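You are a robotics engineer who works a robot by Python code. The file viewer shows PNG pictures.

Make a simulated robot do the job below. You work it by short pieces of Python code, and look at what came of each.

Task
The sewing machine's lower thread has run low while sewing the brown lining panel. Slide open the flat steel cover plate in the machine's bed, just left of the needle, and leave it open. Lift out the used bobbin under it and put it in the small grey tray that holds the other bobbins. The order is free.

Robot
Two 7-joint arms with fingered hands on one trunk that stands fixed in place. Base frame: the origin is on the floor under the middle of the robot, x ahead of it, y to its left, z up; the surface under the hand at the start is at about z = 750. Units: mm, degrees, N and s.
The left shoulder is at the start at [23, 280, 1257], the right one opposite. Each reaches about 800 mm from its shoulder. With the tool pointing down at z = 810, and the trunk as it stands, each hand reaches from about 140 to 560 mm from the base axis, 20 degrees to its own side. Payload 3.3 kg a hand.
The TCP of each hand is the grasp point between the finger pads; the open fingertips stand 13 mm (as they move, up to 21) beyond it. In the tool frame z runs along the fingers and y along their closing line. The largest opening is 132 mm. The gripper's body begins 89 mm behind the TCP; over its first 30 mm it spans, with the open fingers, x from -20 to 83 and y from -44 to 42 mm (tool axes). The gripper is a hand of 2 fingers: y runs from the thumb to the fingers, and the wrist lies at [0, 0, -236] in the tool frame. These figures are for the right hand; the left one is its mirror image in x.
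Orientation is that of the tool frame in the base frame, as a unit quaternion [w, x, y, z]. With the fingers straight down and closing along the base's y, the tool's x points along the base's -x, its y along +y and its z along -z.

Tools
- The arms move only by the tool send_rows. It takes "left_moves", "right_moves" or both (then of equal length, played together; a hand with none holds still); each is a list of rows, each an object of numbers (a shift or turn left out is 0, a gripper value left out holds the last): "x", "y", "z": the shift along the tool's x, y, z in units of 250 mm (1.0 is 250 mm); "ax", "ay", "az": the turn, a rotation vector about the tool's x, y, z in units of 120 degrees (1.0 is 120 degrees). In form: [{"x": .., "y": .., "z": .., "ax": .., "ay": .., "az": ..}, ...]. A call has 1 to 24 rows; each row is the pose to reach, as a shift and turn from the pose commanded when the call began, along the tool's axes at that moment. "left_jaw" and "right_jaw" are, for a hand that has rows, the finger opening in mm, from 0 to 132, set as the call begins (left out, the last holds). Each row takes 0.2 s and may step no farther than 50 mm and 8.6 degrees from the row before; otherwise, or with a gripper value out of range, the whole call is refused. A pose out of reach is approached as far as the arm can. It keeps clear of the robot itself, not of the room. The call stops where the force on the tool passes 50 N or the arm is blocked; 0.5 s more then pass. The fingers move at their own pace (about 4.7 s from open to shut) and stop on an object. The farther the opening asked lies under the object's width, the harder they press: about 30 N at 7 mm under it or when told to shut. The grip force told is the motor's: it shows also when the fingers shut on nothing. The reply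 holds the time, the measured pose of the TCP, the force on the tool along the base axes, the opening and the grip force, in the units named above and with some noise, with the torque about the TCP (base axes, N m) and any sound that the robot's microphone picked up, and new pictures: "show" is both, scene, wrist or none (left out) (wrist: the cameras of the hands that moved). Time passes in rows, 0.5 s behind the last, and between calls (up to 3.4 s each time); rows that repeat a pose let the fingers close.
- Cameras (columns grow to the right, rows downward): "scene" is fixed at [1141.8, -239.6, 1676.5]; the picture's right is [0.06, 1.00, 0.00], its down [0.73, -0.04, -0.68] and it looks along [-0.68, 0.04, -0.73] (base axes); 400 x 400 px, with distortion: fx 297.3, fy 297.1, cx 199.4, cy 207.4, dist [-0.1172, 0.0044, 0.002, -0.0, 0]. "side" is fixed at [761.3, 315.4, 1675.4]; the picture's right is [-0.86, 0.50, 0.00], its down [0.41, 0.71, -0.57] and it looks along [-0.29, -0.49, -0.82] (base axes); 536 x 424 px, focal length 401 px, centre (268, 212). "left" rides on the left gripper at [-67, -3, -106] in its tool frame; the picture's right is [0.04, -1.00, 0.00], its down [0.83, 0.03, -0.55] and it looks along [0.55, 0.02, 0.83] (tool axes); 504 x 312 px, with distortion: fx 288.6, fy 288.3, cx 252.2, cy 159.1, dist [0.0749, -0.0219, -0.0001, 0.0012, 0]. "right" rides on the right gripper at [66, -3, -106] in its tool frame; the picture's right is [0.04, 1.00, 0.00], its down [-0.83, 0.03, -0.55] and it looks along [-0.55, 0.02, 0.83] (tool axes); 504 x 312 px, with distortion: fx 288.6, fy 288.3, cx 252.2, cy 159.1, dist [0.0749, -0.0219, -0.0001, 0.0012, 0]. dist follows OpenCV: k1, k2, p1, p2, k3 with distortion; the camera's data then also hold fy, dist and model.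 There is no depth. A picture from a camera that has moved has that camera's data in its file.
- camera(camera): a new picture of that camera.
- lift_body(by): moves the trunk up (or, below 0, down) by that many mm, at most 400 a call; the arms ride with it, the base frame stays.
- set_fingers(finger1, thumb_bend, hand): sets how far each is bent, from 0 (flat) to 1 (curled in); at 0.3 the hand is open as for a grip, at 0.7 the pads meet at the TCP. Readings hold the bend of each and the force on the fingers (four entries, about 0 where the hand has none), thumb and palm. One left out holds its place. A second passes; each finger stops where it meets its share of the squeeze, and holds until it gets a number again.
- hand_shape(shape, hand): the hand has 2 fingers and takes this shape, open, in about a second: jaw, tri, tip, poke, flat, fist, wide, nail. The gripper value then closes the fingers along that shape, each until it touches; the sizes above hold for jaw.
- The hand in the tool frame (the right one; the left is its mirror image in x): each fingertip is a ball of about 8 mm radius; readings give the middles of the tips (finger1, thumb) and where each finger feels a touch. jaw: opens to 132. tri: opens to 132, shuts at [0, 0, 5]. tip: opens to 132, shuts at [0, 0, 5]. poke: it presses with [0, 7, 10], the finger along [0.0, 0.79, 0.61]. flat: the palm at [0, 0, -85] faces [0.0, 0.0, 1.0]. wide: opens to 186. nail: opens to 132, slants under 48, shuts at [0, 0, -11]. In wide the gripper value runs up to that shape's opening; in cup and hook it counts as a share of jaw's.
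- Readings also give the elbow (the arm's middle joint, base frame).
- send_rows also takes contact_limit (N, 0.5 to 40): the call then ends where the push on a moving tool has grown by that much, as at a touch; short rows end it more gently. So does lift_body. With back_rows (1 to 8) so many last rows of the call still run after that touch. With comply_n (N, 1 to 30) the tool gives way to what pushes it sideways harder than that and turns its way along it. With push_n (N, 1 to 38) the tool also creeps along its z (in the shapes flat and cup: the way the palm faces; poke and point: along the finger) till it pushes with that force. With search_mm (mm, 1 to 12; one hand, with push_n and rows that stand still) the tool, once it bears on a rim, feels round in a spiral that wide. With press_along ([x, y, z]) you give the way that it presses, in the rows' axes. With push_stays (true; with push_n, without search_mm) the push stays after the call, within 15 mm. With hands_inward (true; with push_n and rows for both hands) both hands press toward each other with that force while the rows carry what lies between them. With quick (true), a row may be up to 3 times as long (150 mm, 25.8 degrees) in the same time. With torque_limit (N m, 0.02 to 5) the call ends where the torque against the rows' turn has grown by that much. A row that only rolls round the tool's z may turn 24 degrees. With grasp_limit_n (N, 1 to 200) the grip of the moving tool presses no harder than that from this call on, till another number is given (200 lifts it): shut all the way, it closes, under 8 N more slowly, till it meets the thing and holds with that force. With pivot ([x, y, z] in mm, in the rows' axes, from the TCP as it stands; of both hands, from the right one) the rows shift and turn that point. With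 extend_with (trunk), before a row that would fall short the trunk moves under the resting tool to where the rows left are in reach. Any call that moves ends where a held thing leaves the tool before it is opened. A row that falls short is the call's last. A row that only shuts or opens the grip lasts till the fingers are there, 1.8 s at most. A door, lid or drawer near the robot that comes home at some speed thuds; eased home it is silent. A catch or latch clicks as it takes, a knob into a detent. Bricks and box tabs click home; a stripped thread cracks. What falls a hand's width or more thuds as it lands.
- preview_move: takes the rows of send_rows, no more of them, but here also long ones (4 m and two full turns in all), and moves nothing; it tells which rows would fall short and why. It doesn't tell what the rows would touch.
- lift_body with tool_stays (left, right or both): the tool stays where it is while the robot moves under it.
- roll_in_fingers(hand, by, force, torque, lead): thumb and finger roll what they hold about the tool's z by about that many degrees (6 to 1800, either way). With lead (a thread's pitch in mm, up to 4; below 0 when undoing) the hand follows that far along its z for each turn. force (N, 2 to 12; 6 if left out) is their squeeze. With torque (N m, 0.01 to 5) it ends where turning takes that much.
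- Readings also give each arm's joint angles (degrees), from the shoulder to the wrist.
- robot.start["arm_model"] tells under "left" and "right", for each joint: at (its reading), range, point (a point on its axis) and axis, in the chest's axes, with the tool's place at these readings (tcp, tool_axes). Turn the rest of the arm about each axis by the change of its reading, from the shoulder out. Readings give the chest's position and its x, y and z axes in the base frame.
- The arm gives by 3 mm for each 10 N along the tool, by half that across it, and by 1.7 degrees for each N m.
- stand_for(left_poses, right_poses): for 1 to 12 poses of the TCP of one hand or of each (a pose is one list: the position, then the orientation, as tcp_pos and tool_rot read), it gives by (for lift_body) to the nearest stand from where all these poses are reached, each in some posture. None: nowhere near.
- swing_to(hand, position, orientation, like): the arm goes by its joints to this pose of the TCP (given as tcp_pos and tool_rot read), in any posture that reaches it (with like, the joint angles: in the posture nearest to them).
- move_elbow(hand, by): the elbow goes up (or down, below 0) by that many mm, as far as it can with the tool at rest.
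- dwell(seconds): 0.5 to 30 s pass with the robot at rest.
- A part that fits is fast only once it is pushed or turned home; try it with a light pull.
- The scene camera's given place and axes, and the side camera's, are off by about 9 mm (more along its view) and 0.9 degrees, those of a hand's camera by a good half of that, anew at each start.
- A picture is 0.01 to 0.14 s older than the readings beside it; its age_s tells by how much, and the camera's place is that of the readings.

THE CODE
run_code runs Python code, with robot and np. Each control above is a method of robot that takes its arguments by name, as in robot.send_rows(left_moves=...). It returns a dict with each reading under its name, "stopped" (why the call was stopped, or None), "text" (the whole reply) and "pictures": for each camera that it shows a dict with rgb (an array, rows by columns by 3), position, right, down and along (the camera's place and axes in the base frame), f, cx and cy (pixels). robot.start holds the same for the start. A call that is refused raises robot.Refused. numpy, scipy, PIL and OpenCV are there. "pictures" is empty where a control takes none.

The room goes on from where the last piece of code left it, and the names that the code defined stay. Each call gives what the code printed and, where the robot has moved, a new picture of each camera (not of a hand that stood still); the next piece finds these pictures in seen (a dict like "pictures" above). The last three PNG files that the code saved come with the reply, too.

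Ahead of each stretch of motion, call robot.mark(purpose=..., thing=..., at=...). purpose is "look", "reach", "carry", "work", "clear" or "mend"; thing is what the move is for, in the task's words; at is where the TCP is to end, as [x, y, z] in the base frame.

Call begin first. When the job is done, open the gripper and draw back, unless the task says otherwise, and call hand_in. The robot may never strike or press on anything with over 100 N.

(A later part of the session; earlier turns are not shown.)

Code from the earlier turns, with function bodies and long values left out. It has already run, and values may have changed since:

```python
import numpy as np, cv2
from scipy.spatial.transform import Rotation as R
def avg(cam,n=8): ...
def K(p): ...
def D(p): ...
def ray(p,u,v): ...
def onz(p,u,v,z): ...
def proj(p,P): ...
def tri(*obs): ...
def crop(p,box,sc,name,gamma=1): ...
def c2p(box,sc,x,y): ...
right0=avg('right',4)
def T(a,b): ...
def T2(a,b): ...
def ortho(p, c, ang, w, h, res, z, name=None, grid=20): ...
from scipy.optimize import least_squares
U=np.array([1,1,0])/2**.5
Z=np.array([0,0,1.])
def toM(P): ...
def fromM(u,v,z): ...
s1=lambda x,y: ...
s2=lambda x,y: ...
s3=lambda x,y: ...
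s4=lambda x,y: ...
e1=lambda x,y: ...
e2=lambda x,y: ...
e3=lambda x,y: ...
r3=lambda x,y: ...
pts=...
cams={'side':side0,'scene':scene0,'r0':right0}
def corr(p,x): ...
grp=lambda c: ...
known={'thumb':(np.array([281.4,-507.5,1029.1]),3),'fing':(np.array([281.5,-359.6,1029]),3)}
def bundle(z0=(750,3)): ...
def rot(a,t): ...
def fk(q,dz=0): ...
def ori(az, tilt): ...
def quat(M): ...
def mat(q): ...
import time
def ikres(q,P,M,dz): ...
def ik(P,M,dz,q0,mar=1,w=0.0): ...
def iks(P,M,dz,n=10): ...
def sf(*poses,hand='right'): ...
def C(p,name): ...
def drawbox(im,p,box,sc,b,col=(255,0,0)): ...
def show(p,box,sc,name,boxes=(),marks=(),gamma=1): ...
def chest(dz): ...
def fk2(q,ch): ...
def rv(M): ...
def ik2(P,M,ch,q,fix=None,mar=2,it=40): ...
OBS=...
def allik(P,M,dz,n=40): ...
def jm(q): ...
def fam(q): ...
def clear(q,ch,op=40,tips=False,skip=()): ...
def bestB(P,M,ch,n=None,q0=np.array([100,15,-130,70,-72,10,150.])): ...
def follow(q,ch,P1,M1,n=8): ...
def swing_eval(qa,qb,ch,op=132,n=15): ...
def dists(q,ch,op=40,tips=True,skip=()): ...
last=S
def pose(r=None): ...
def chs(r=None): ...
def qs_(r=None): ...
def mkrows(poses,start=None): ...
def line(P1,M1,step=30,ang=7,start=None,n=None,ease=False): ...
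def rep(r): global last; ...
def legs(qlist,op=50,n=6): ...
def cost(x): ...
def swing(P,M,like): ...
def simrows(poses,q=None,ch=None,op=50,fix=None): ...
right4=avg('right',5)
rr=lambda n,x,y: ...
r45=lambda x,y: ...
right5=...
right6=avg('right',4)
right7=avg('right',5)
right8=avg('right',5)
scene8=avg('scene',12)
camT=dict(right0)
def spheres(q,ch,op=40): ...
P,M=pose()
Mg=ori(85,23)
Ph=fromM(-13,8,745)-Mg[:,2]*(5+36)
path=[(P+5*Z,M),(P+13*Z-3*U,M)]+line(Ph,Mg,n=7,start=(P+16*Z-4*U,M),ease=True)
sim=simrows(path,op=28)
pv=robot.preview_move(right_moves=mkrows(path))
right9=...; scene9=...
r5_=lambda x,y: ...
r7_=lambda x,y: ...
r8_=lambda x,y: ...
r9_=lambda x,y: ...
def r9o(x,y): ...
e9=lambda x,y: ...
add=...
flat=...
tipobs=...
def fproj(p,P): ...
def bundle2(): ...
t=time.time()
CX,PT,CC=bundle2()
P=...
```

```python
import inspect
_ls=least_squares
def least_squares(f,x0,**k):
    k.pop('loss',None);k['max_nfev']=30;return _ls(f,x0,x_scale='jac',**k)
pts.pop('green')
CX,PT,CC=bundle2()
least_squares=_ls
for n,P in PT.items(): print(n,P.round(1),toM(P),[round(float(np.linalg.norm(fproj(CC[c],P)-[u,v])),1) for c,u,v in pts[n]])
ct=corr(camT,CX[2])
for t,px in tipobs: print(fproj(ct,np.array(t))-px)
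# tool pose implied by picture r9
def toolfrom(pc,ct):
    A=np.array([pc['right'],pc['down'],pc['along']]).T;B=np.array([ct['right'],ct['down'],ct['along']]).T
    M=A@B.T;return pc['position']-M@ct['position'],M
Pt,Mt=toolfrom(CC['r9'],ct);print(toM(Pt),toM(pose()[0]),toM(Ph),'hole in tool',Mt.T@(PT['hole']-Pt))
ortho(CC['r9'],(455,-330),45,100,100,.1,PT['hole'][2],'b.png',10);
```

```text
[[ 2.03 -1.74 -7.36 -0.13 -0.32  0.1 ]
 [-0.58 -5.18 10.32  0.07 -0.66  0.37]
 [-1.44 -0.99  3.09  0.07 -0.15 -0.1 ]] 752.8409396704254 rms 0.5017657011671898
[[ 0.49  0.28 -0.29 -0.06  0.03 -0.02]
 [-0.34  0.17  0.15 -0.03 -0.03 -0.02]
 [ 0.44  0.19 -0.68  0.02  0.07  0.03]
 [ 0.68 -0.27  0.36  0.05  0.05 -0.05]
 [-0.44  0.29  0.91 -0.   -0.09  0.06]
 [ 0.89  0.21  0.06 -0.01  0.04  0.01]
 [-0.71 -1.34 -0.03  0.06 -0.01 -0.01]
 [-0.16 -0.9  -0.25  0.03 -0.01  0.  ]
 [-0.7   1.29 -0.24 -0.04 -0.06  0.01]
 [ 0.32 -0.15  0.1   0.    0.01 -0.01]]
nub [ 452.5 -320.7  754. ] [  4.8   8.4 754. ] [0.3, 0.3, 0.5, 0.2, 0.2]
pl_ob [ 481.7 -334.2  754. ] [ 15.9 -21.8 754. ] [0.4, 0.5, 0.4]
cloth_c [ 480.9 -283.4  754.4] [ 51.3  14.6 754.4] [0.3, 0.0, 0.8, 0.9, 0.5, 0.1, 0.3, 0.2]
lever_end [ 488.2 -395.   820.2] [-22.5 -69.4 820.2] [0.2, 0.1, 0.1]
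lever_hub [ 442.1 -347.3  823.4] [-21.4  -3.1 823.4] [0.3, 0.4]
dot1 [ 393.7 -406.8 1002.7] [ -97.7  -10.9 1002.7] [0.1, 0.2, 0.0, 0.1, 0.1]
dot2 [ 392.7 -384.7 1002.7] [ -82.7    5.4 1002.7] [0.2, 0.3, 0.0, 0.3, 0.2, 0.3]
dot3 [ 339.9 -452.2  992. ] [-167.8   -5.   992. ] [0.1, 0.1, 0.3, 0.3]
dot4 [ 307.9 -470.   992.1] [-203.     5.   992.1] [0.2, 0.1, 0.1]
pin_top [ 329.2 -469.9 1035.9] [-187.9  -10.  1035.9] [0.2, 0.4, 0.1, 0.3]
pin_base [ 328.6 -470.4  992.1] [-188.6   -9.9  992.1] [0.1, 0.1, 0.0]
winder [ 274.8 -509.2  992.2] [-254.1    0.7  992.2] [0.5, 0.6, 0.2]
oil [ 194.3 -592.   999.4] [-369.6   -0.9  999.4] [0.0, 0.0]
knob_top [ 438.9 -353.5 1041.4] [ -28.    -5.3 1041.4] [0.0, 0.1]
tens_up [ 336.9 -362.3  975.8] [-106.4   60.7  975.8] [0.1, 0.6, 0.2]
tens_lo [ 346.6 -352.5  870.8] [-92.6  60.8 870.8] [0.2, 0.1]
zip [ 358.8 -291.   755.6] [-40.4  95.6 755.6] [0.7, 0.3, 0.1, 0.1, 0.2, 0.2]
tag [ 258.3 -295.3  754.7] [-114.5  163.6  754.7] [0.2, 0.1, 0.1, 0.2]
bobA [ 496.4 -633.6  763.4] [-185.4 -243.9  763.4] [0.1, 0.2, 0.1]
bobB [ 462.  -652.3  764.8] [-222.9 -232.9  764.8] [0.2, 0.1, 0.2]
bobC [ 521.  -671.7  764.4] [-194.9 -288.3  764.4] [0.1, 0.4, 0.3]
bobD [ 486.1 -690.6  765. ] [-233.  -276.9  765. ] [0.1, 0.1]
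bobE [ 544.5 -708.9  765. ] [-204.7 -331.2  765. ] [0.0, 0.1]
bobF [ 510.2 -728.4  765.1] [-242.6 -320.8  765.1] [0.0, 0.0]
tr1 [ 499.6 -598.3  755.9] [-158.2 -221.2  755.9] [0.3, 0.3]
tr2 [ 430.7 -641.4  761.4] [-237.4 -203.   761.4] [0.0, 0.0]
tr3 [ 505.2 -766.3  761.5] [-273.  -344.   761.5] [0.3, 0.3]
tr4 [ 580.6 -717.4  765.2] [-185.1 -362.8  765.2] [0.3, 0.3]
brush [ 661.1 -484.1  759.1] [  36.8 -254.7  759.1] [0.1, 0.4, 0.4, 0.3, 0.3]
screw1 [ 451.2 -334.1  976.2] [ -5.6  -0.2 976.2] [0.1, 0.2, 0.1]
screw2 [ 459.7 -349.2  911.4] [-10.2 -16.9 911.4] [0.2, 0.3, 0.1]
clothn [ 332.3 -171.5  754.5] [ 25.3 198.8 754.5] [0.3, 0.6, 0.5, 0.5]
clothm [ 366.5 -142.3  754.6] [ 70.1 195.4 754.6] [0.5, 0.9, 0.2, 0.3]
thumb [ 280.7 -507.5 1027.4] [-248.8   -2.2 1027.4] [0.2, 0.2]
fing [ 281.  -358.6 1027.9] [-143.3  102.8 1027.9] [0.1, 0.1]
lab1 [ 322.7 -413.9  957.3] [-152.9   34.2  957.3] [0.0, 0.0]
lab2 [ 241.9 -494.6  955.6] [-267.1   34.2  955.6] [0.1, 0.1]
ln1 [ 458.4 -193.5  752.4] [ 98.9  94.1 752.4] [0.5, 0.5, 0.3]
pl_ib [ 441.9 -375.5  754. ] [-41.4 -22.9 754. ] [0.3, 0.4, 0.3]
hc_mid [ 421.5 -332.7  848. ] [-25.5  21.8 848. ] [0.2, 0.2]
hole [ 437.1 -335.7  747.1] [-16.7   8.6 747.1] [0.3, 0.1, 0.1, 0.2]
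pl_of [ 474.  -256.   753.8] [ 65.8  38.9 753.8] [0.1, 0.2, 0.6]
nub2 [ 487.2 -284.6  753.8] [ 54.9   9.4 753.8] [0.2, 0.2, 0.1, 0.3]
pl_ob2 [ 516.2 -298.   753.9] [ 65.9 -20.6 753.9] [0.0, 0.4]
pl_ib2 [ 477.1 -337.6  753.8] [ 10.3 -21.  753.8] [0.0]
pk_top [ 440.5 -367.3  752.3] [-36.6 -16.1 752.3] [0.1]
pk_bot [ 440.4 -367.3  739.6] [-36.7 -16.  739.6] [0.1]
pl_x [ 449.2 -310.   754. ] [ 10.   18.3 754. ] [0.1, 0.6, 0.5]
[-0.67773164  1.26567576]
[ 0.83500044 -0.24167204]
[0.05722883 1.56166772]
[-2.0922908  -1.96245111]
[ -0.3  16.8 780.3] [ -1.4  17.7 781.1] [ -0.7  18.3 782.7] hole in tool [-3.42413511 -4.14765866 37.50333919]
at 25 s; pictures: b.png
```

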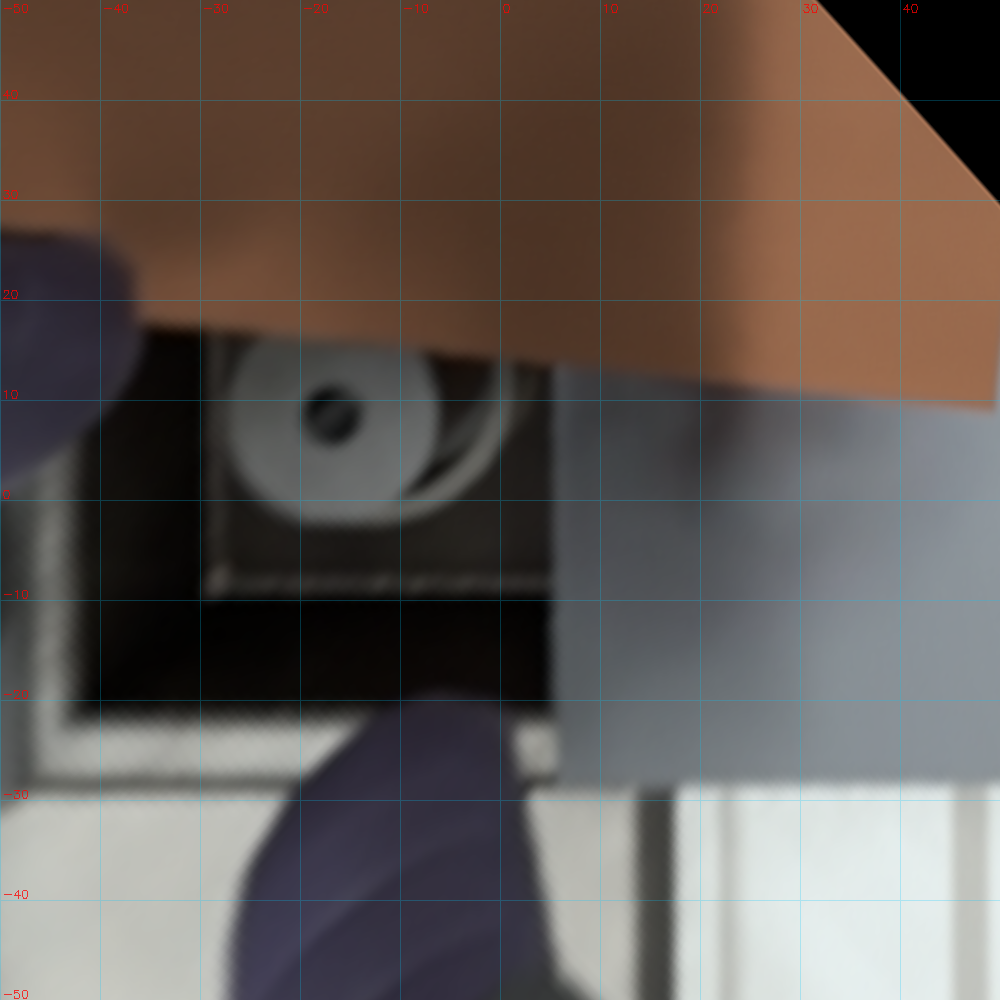

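```python
def C(p,name): return corr(p,CX[grp(name)])
# head from the measured face: u=-25 at z 848, -10 at 911, -5.6 at 976
for k in ('head_lo','head_mid','head_up'): OBS.pop(k,None)
OBS.update(h0=[(-100,-21),(-28,26),(825,855)],h1=[(-110,-16),(-33,29),(855,878)],h2=[(-115,-11),(-35,31),(878,905)],h3=[(-115,-7),(-38,32),(905,935)],h4=[(-115,-5),(-38,32),(935,1003)],table=[(-640,580),(-350,200),(700,753)])
OL=np.array([[b[i][0] for i in range(3)] for b in OBS.values()]);OH=np.array([[b[i][1] for i in range(3)] for b in OBS.values()])
for tilt in (23,25,27):
    Mg=ori(81,tilt)
    pp=[(fromM(-16.7,8.6,z)-Mg@[0,-.6,5.4],Mg) for z in (767,758,750)]
    print(tilt,[(clear(s_[2],chs(),23,skip=('finger',)),s_[1],s_[2]) for s_ in simrows(pp,op=23)],robot.preview_move(right_moves=mkrows(pp))['text'][:22])
show(CC['r3'],(0,0,330,312),3,'a.png',[OBS[k] for k in ('h0','h1','h2','h3','h4')])
```

```text
23 [((-1, 'body', 'h2'), np.float64(0.0), array([ 106.,   14., -132.,   78.,  -77.,   12.,  159.])), ((4, 'body', 'h2'), np.float64(0.1), array([ 105.,   14., -132.,   78.,  -76.,   12.,  159.])), ((7, 'body', 'h1'), np.float64(0.1), array([ 104.,   14., -132.,   77.,  -75.,   11.,  159.]))] every row is in reach

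25 [((8, 'body', 'h2'), np.float64(0.0), array([ 105.,   12., -132.,   77.,  -78.,   12.,  159.])), ((7, 'body', 'h2'), np.float64(0.1), array([ 104.,   12., -133.,   76.,  -77.,   12.,  159.])), ((14, 'body', 'h1'), np.float64(0.1), array([ 103.,   11., -133.,   75.,  -76.,   11.,  159.]))] every row is in reach

27 [((10, 'body', 'h2'), np.float64(0.0), array([ 105.,   10., -133.,   75.,  -79.,   13.,  159.])), ((7, 'body', 'h2'), np.float64(0.1), array([ 104.,   10., -134.,   74.,  -78.,   12.,  159.])), ((14, 'body', 'h1'), np.float64(0.1), array([ 102.,    9., -134.,   73.,  -78.,   12.,  159.]))] every row is in reach
at 25 s; pictures: scene, side, a.png
```

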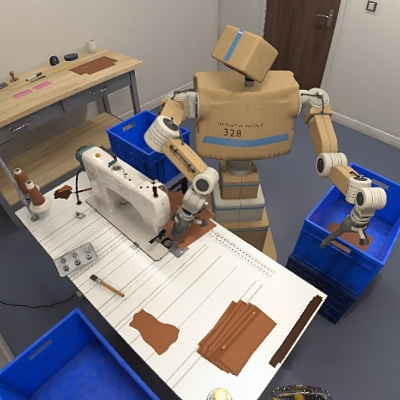

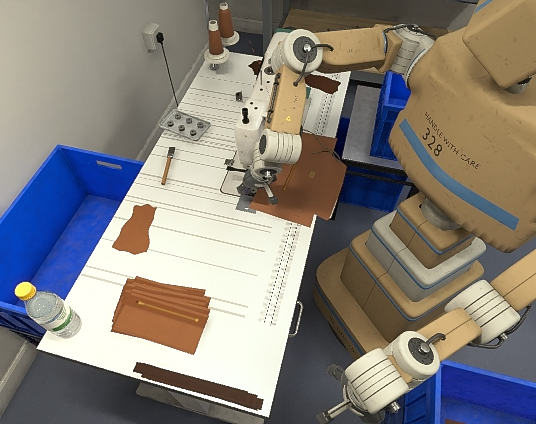

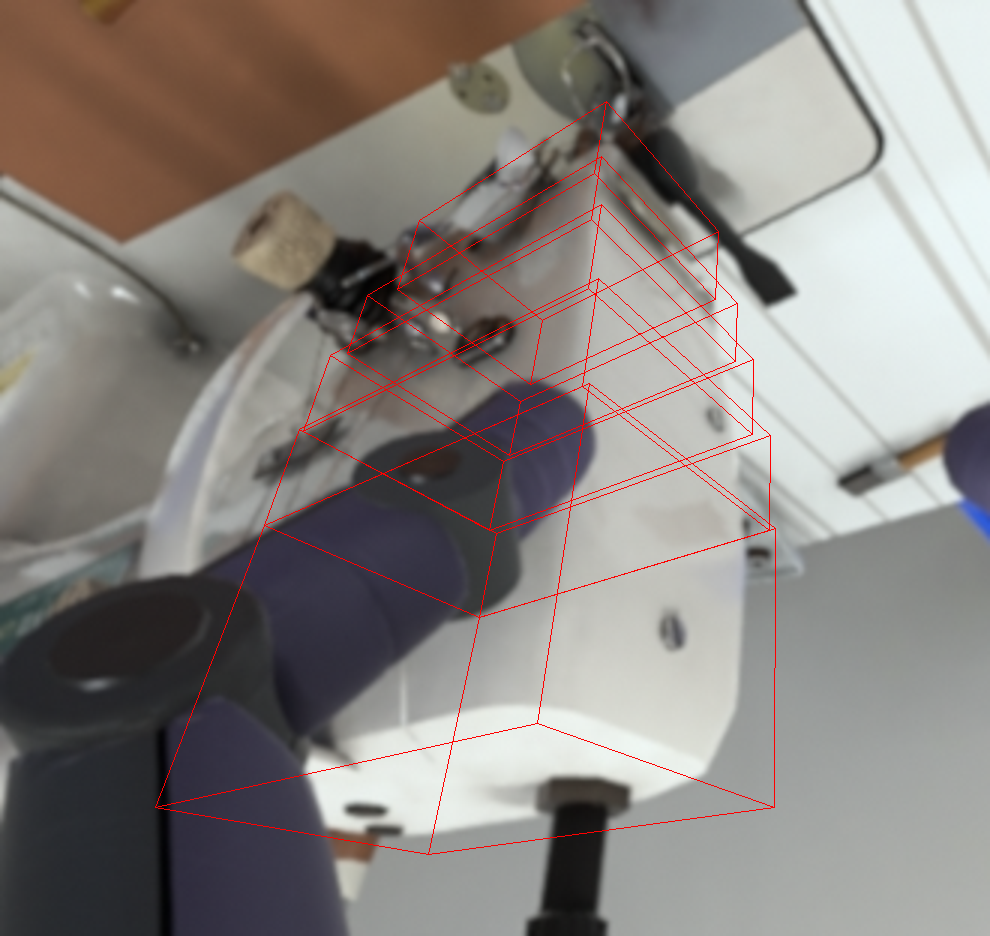

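```python
Mg=ori(81,25);off=np.array([0,-.6,5.4])
def ballpose(u,v,z,M): return (fromM(u,v,z)-M@off,M)
Mt=R.from_matrix(Mt).as_matrix()
a=ballpose(-13.5,11,766,Mg)
path=line(*a,n=3,start=(Pt,Mt))+[ballpose(u,v,z,Mg) for u,v,z in [(-14.3,10.4,764),(-15,9.8,762),(-15.7,9.3,760),(-16.3,8.9,758),(-16.7,8.6,756),(-16.7,8.6,754),(-16.7,8.6,752),(-16.7,8.6,750)]]
robot.mark(purpose='reach',thing='used bobbin',at=[float(v) for v in path[-1][0]])
r=robot.send_rows(right_moves=mkrows(path,start=(Pt,Mt)),right_jaw=23,contact_limit=2.5);rep(r);print([l for l in r['text'].split('\n') if 'touch' in l or 'sound' in l])
P,M=pose();print('balls',[toM(P+M@np.array(t)) for t in r['right_fingertips']])
right10=avg('right',6);scene10=avg('scene',8)
crop(right10,(142,50,372,200),6,'a.png',.6)
crop(scene10,(125,170,225,270),10,'c.png',.8)
```

```text
t 27.7 stopped stopped in row 11 (right hand): the force on the tool changed by as much as was asked; the commanded pose now lies on the row's line, as far along as the tool got tcp [ 436.5 -332.5  758.9] M [-14.8  11.3 758.9] az 81.2 tilt 25.1 yz -0.0
  F [0.4, -0.3, 1.1] T [-0.01, 0.01, 0.04] w 21.5 gf 0.1 ff [0.0, 0.0, 0.1, 0.0, 0.1, 0.0] tips [[-0.2, 19.4, 4.7], [-0.1, -18.6, 5.2]]
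  q [ 104.2   12.1 -131.8   77.7  -77.7   10.8  160.2] chest [18.4, 0.4, 1105.9] [0.9981, 0.0, -0.0624] clear (11, 'body', 'h2') fkerr [-2.9  1.6  3.6]
[]
balls [array([ -5.2,  -5.6, 754.7]), array([-27.7,  25. , 754.2])]
at 28 s; pictures: scene, right, side, a.png, c.png
```

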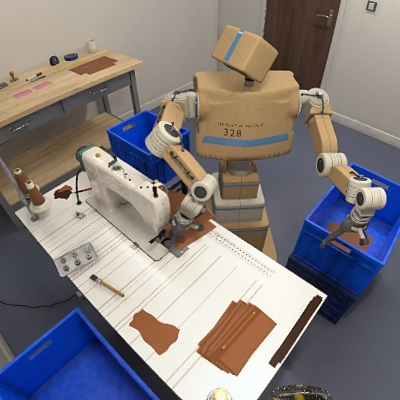

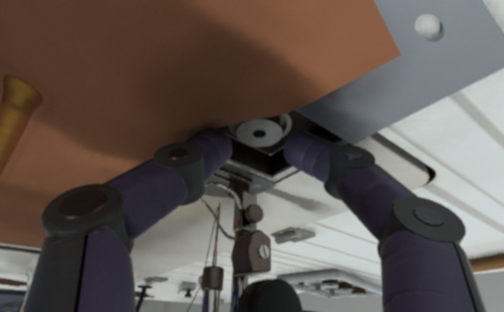

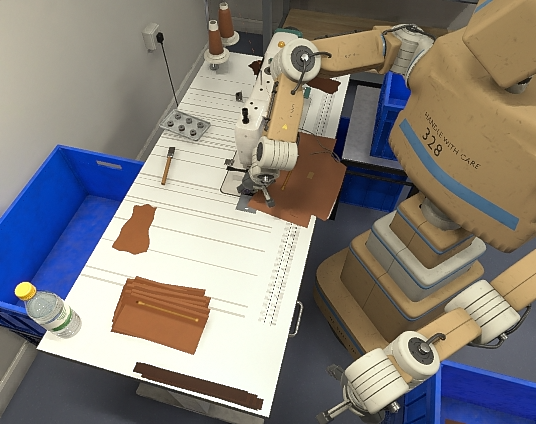

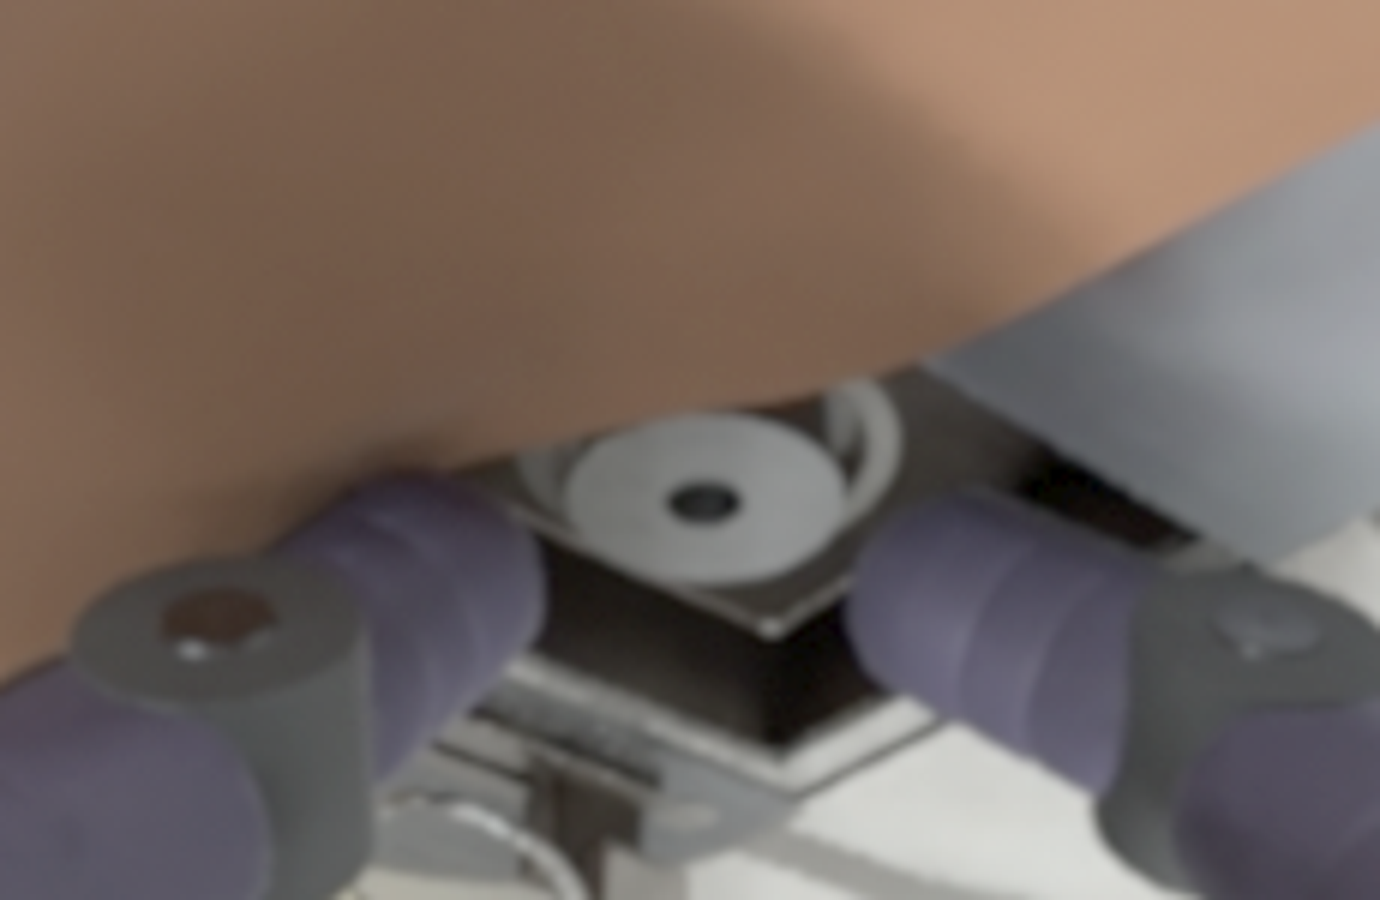

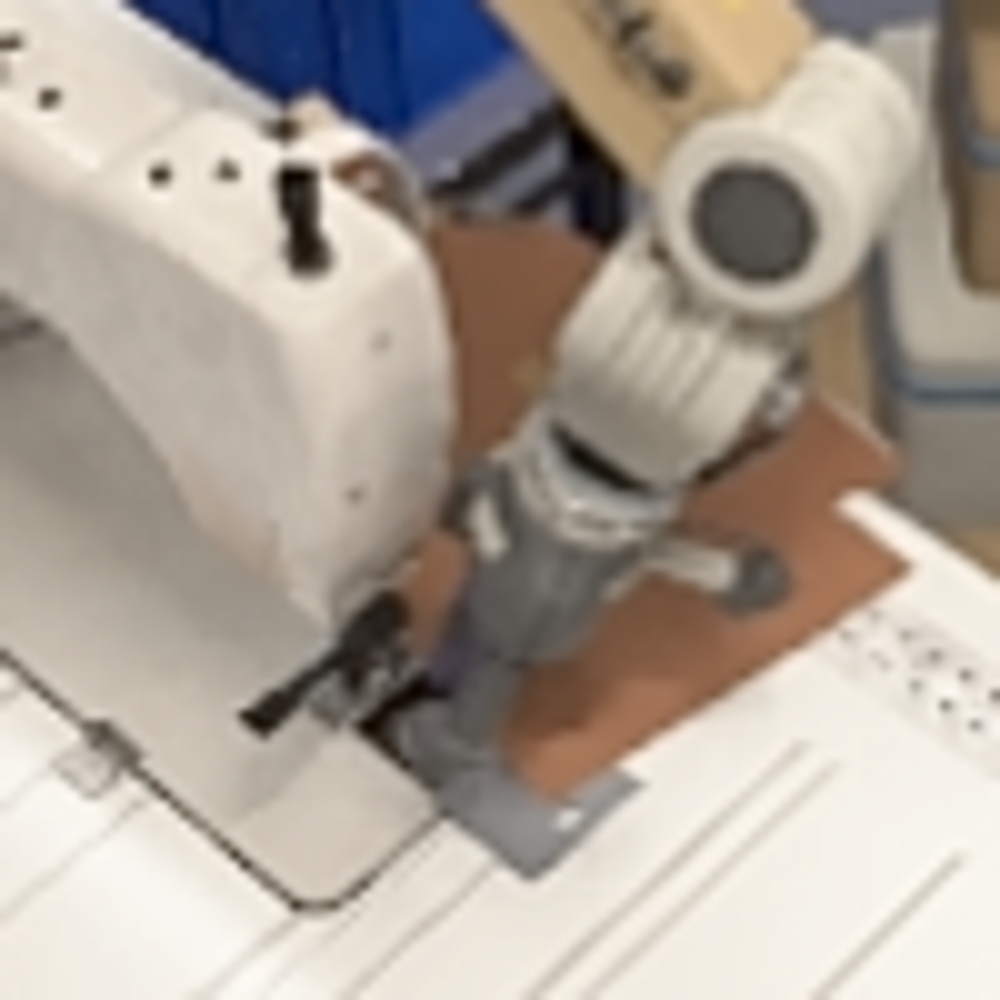

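```python
def fitcam(p,obs):
    p0=C(p,'r')
    def f(x):
        q=corr(p0,x);return np.r_[np.concatenate([(fproj(q,PT[n])-np.array(px))/.5 for n,px in obs]),x/np.array([1,1,1,.12,.12,.12])]
    s=least_squares(f,np.zeros(6));print('corr',s.x.round(2),'res',s.fun[:-6].round(1));return corr(p0,s.x)
cb=lambda x,y:c2p((142,50),6,x,y)
c10=fitcam(right10,[('hole',cb(704,502)),('pk_bot',cb(770,634)),('pk_top',cb(778,765))])
Pt,Mt=toolfrom(c10,ct);Mt=R.from_matrix(Mt).as_matrix();print(toM(Pt),[toM(Pt+Mt@np.array(t)) for t in last['right_fingertips']])
ortho(c10,(455,-330),45,120,120,.12,747,'a.png',10)
ortho(c10,(455,-330),45,160,160,.16,754,'b.png',20)
crop(right10,(120,90,330,220),7,'c.png',.45)
```

```text
corr [-0.34 -0.82  0.61  0.03 -0.01  0.  ] res [-0.   0.3  0.8  1.4 -0.8 -1.9]
[-15.   10.5 759.7] [array([ -5.2,  -6.4, 755.6]), array([-27.8,  24.2, 755.1])]
at 28 s; pictures: a.png, b.png, c.png
```

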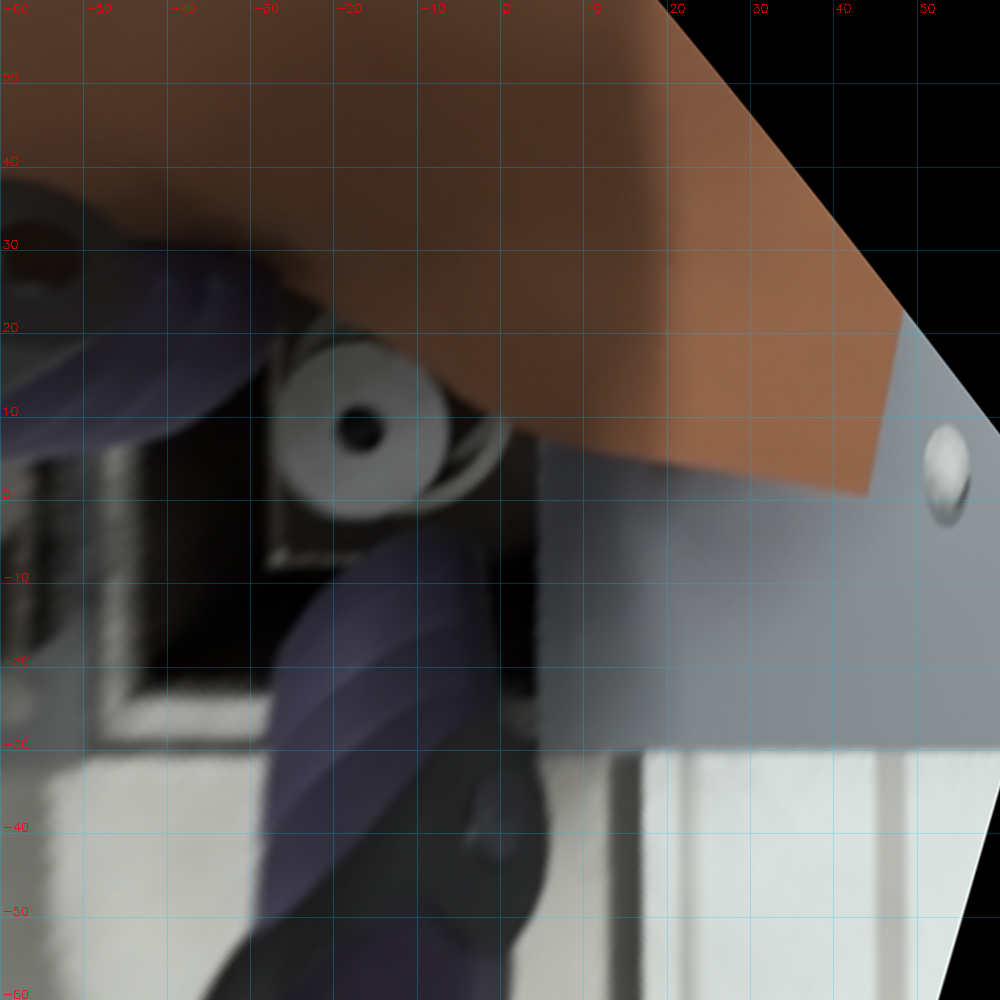

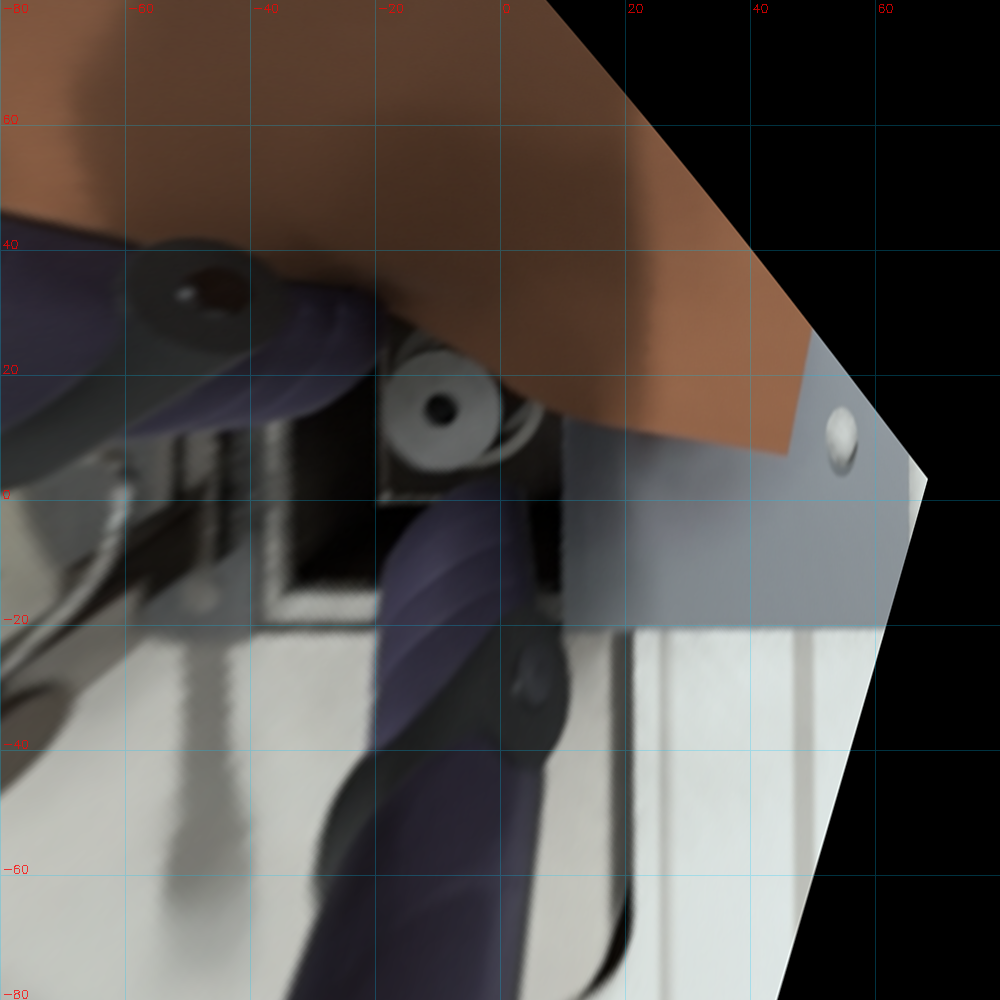

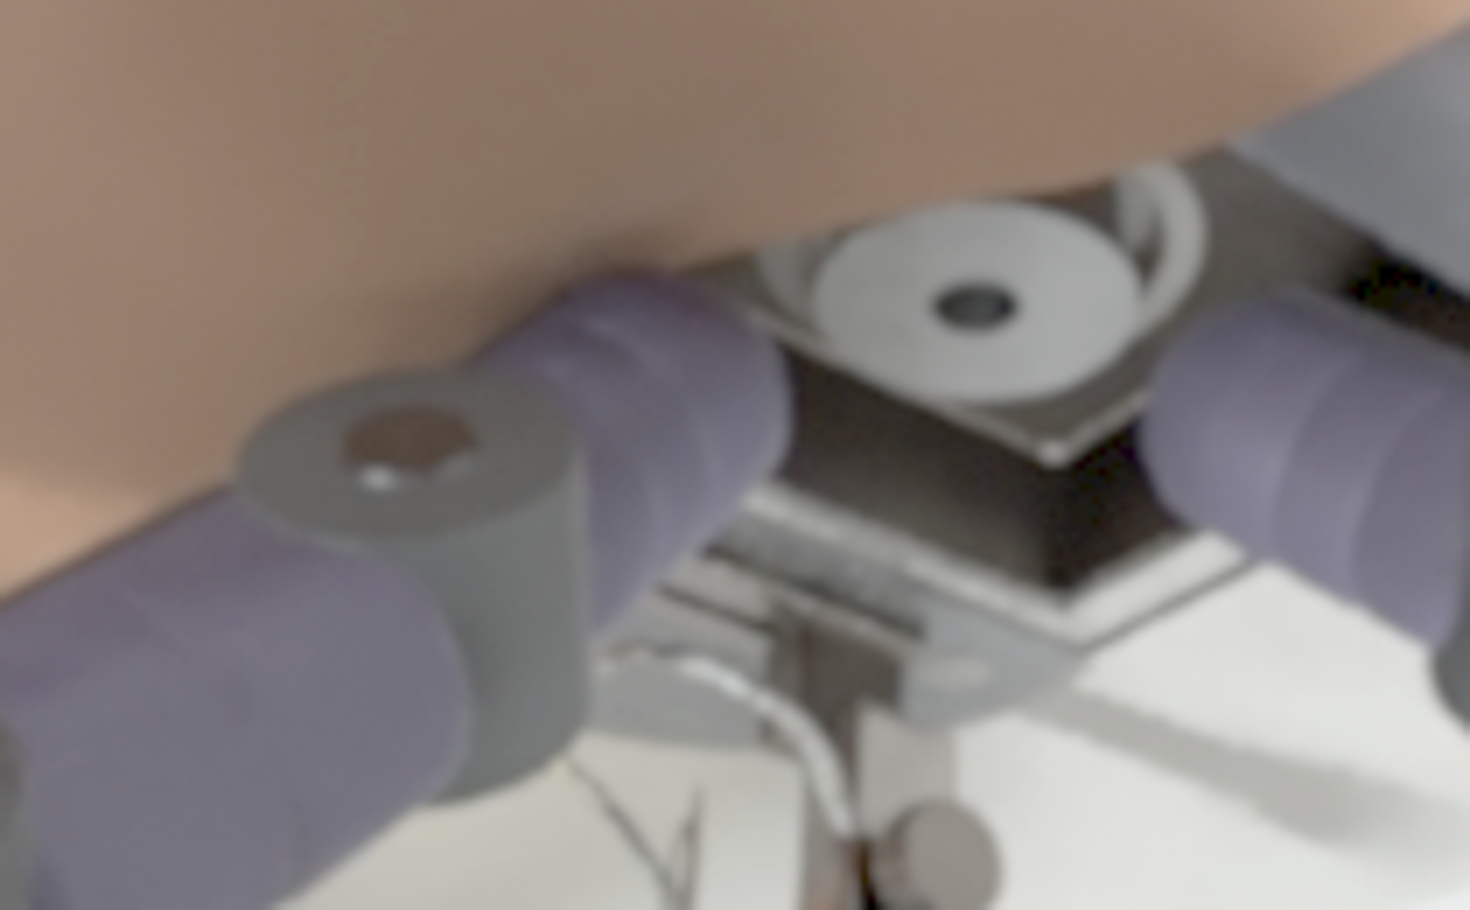

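```python
Mg=ori(86,24.5);th=np.array([-.1,-18.6,5.2])
def thumbpose(u,v,z,M): return (fromM(u,v,z)-M@th,M)
path=line(*thumbpose(-27.9,22,754,Mg),n=2,start=(Pt,Mt))+[thumbpose(-27.9,21.8,z,Mg) for z in (752.5,751,749.8,749.2)]
print([(clear(s_[2],chs(),22,skip=('finger',)),s_[1]) for s_ in simrows(path,op=22)])
r=robot.send_rows(right_moves=mkrows(path,start=(Pt,Mt)),contact_limit=6);rep(r);print([l for l in r['text'].split('\n') if 'touch' in l or 'sound' in l])
P,M=pose();print('balls',[toM(P+M@np.array(t)) for t in r['right_fingertips']])
right11=avg('right',6);scene11=avg('scene',8)
crop(right11,(142,50,372,200),6,'a.png',.6)
crop(scene11,(125,170,225,270),10,'c.png',.8)
```

```text
[((15, 'body', 'h2'), np.float64(0.1)), ((10, 'body', 'h1'), np.float64(0.1)), ((5, 'body', 'h1'), np.float64(0.0)), ((7, 'body', 'h1'), np.float64(0.0)), ((7, 'body', 'h1'), np.float64(0.0)), ((7, 'body', 'h1'), np.float64(0.0))]
t 29.5 stopped None tcp [ 437.9 -334.6  754.6] M [-15.3   8.8 754.6] az 85.6 tilt 24.5 yz 0.1
  F [1.2, -1.7, 5.0] T [0.0, -0.04, -0.04] w 21.1 gf 0.2 ff [3.1, 0.1, 0.0, 0.0, 0.0, 0.1] tips [[-0.4, 17.2, 4.6], [-0.1, -18.6, 5.2]]
  q [ 104.2   13.4 -131.8   80.5  -76.     7.9  158.1] chest [16.3, 0.2, 1106.7] [0.9981, 0.0, -0.0621] clear (10, 'body', 'h1') fkerr [-4.6  2.4  3.4]
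['right_touch: [[6.3, 30.6, -0.3], -]']
balls [array([ -5.9,  -5.7, 750.6]), array([-29.2,  21.5, 749.9])]
at 29 s; pictures: scene, right, side, a.png, c.png
```

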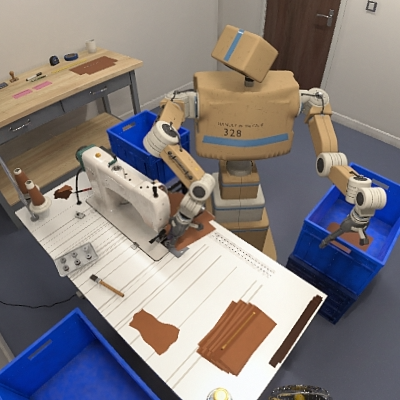

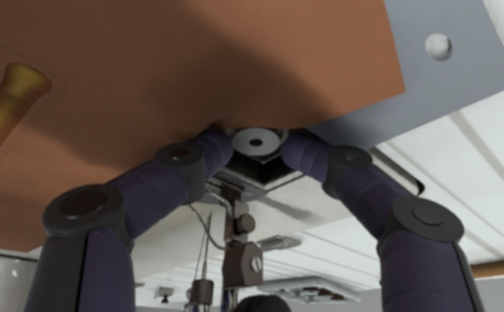

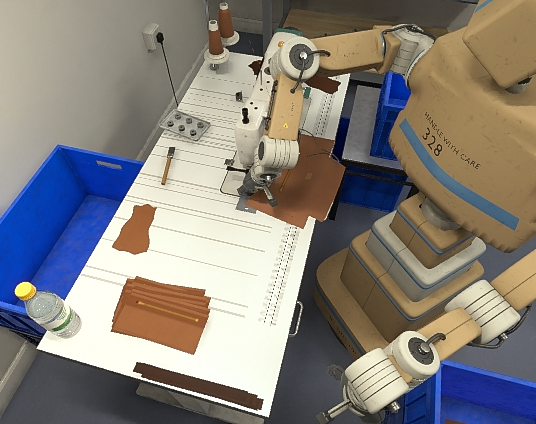

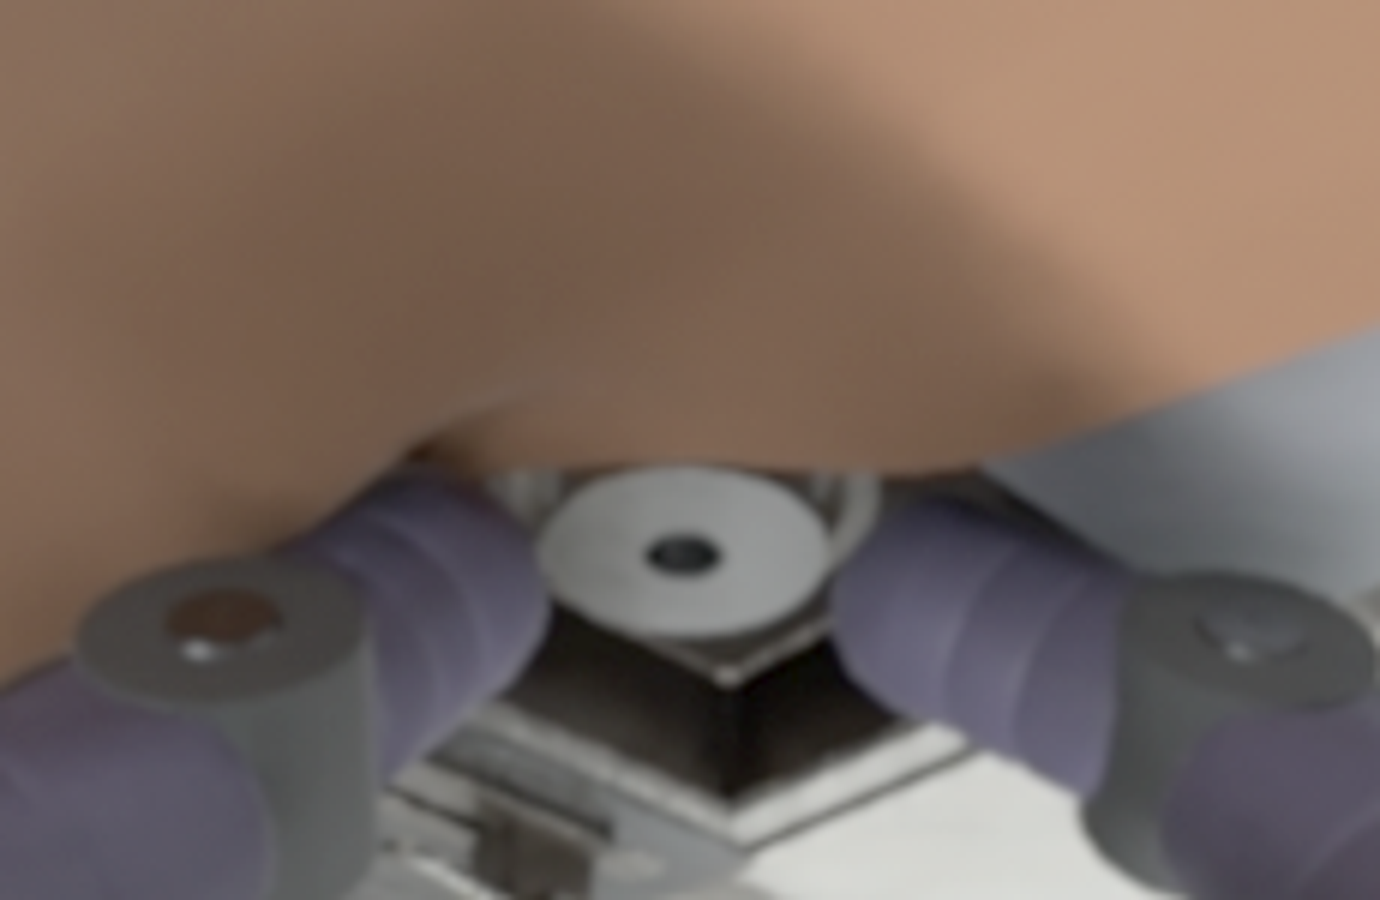

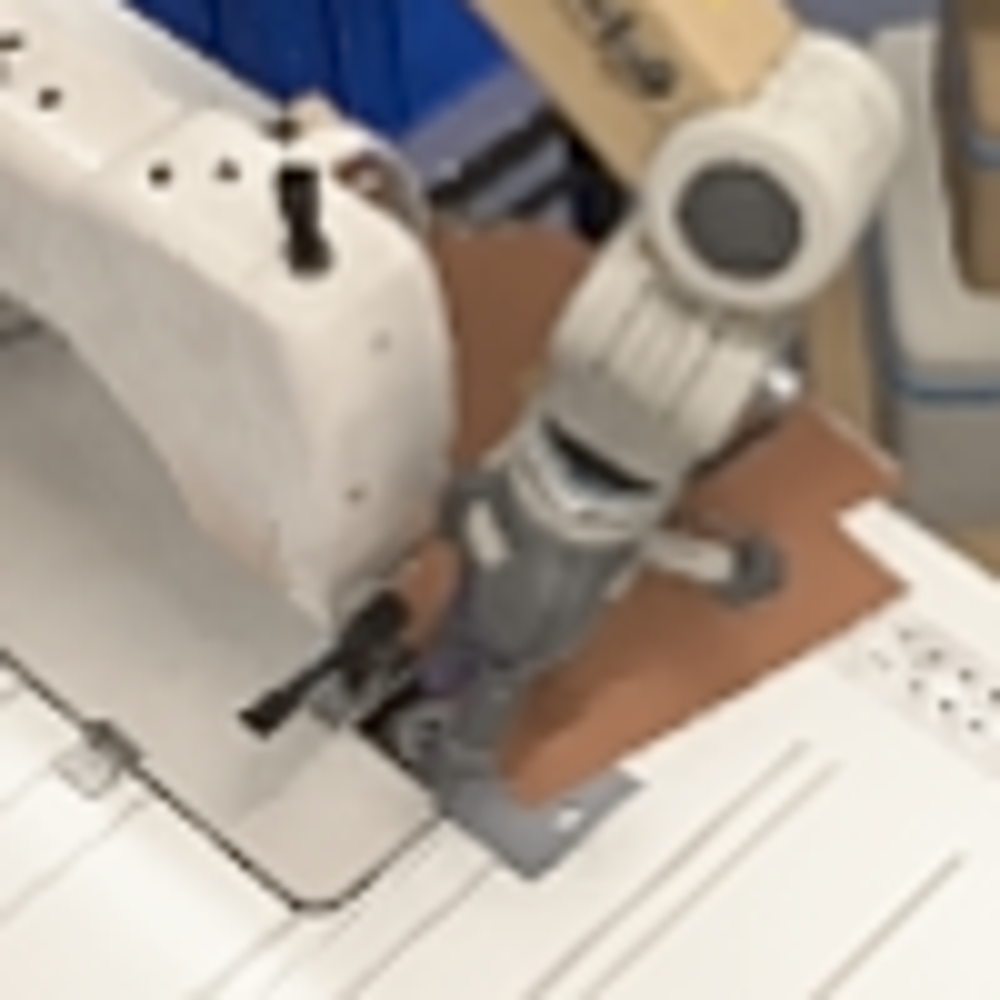

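```python
P,M=pose();dn=[float(v) for v in M.T@(-Z)]
r=robot.send_rows(right_moves=[{}]*3,right_jaw=0,grasp_limit_n=5,push_n=5,press_along=dn);rep(r);print([l for l in r['text'].split('\n') if 'touch' in l or 'sound' in l])
P,M=pose();print('balls',[toM(P+M@np.array(t)) for t in r['right_fingertips']])
right12=avg('right',6)
crop(right12,(142,50,372,200),6,'a.png',.6)
```

```text
t 30.8 stopped None tcp [ 437.6 -332.8  754.4] M [-14.3  10.3 754.4] az 85.6 tilt 24.4 yz 0.0
  F [-1.0, -1.2, 5.9] T [-0.01, 0.02, -0.03] w 14.3 gf 4.9 ff [5.8, 0.0, 0.0, 0.0, 4.2, 0.0] tips [[-0.1, 16.0, 5.1], [-0.7, -12.7, 3.8]]
  q [ 104.1   13.3 -131.8   80.3  -76.     8.   158. ] chest [16.0, 0.5, 1106.6] [0.9981, 0.0, -0.0619] clear (11, 'body', 'h1') fkerr [-4.6  1.3  3.1]
['right_touch: [[2.6, 16.7, 10.3], [2.1, -10.8, 11.3]]']
balls [array([ -5.5,  -3.3, 749.8]), array([-24.2,  18.5, 751.2])]
at 31 s; pictures: scene, right, side, a.png
```

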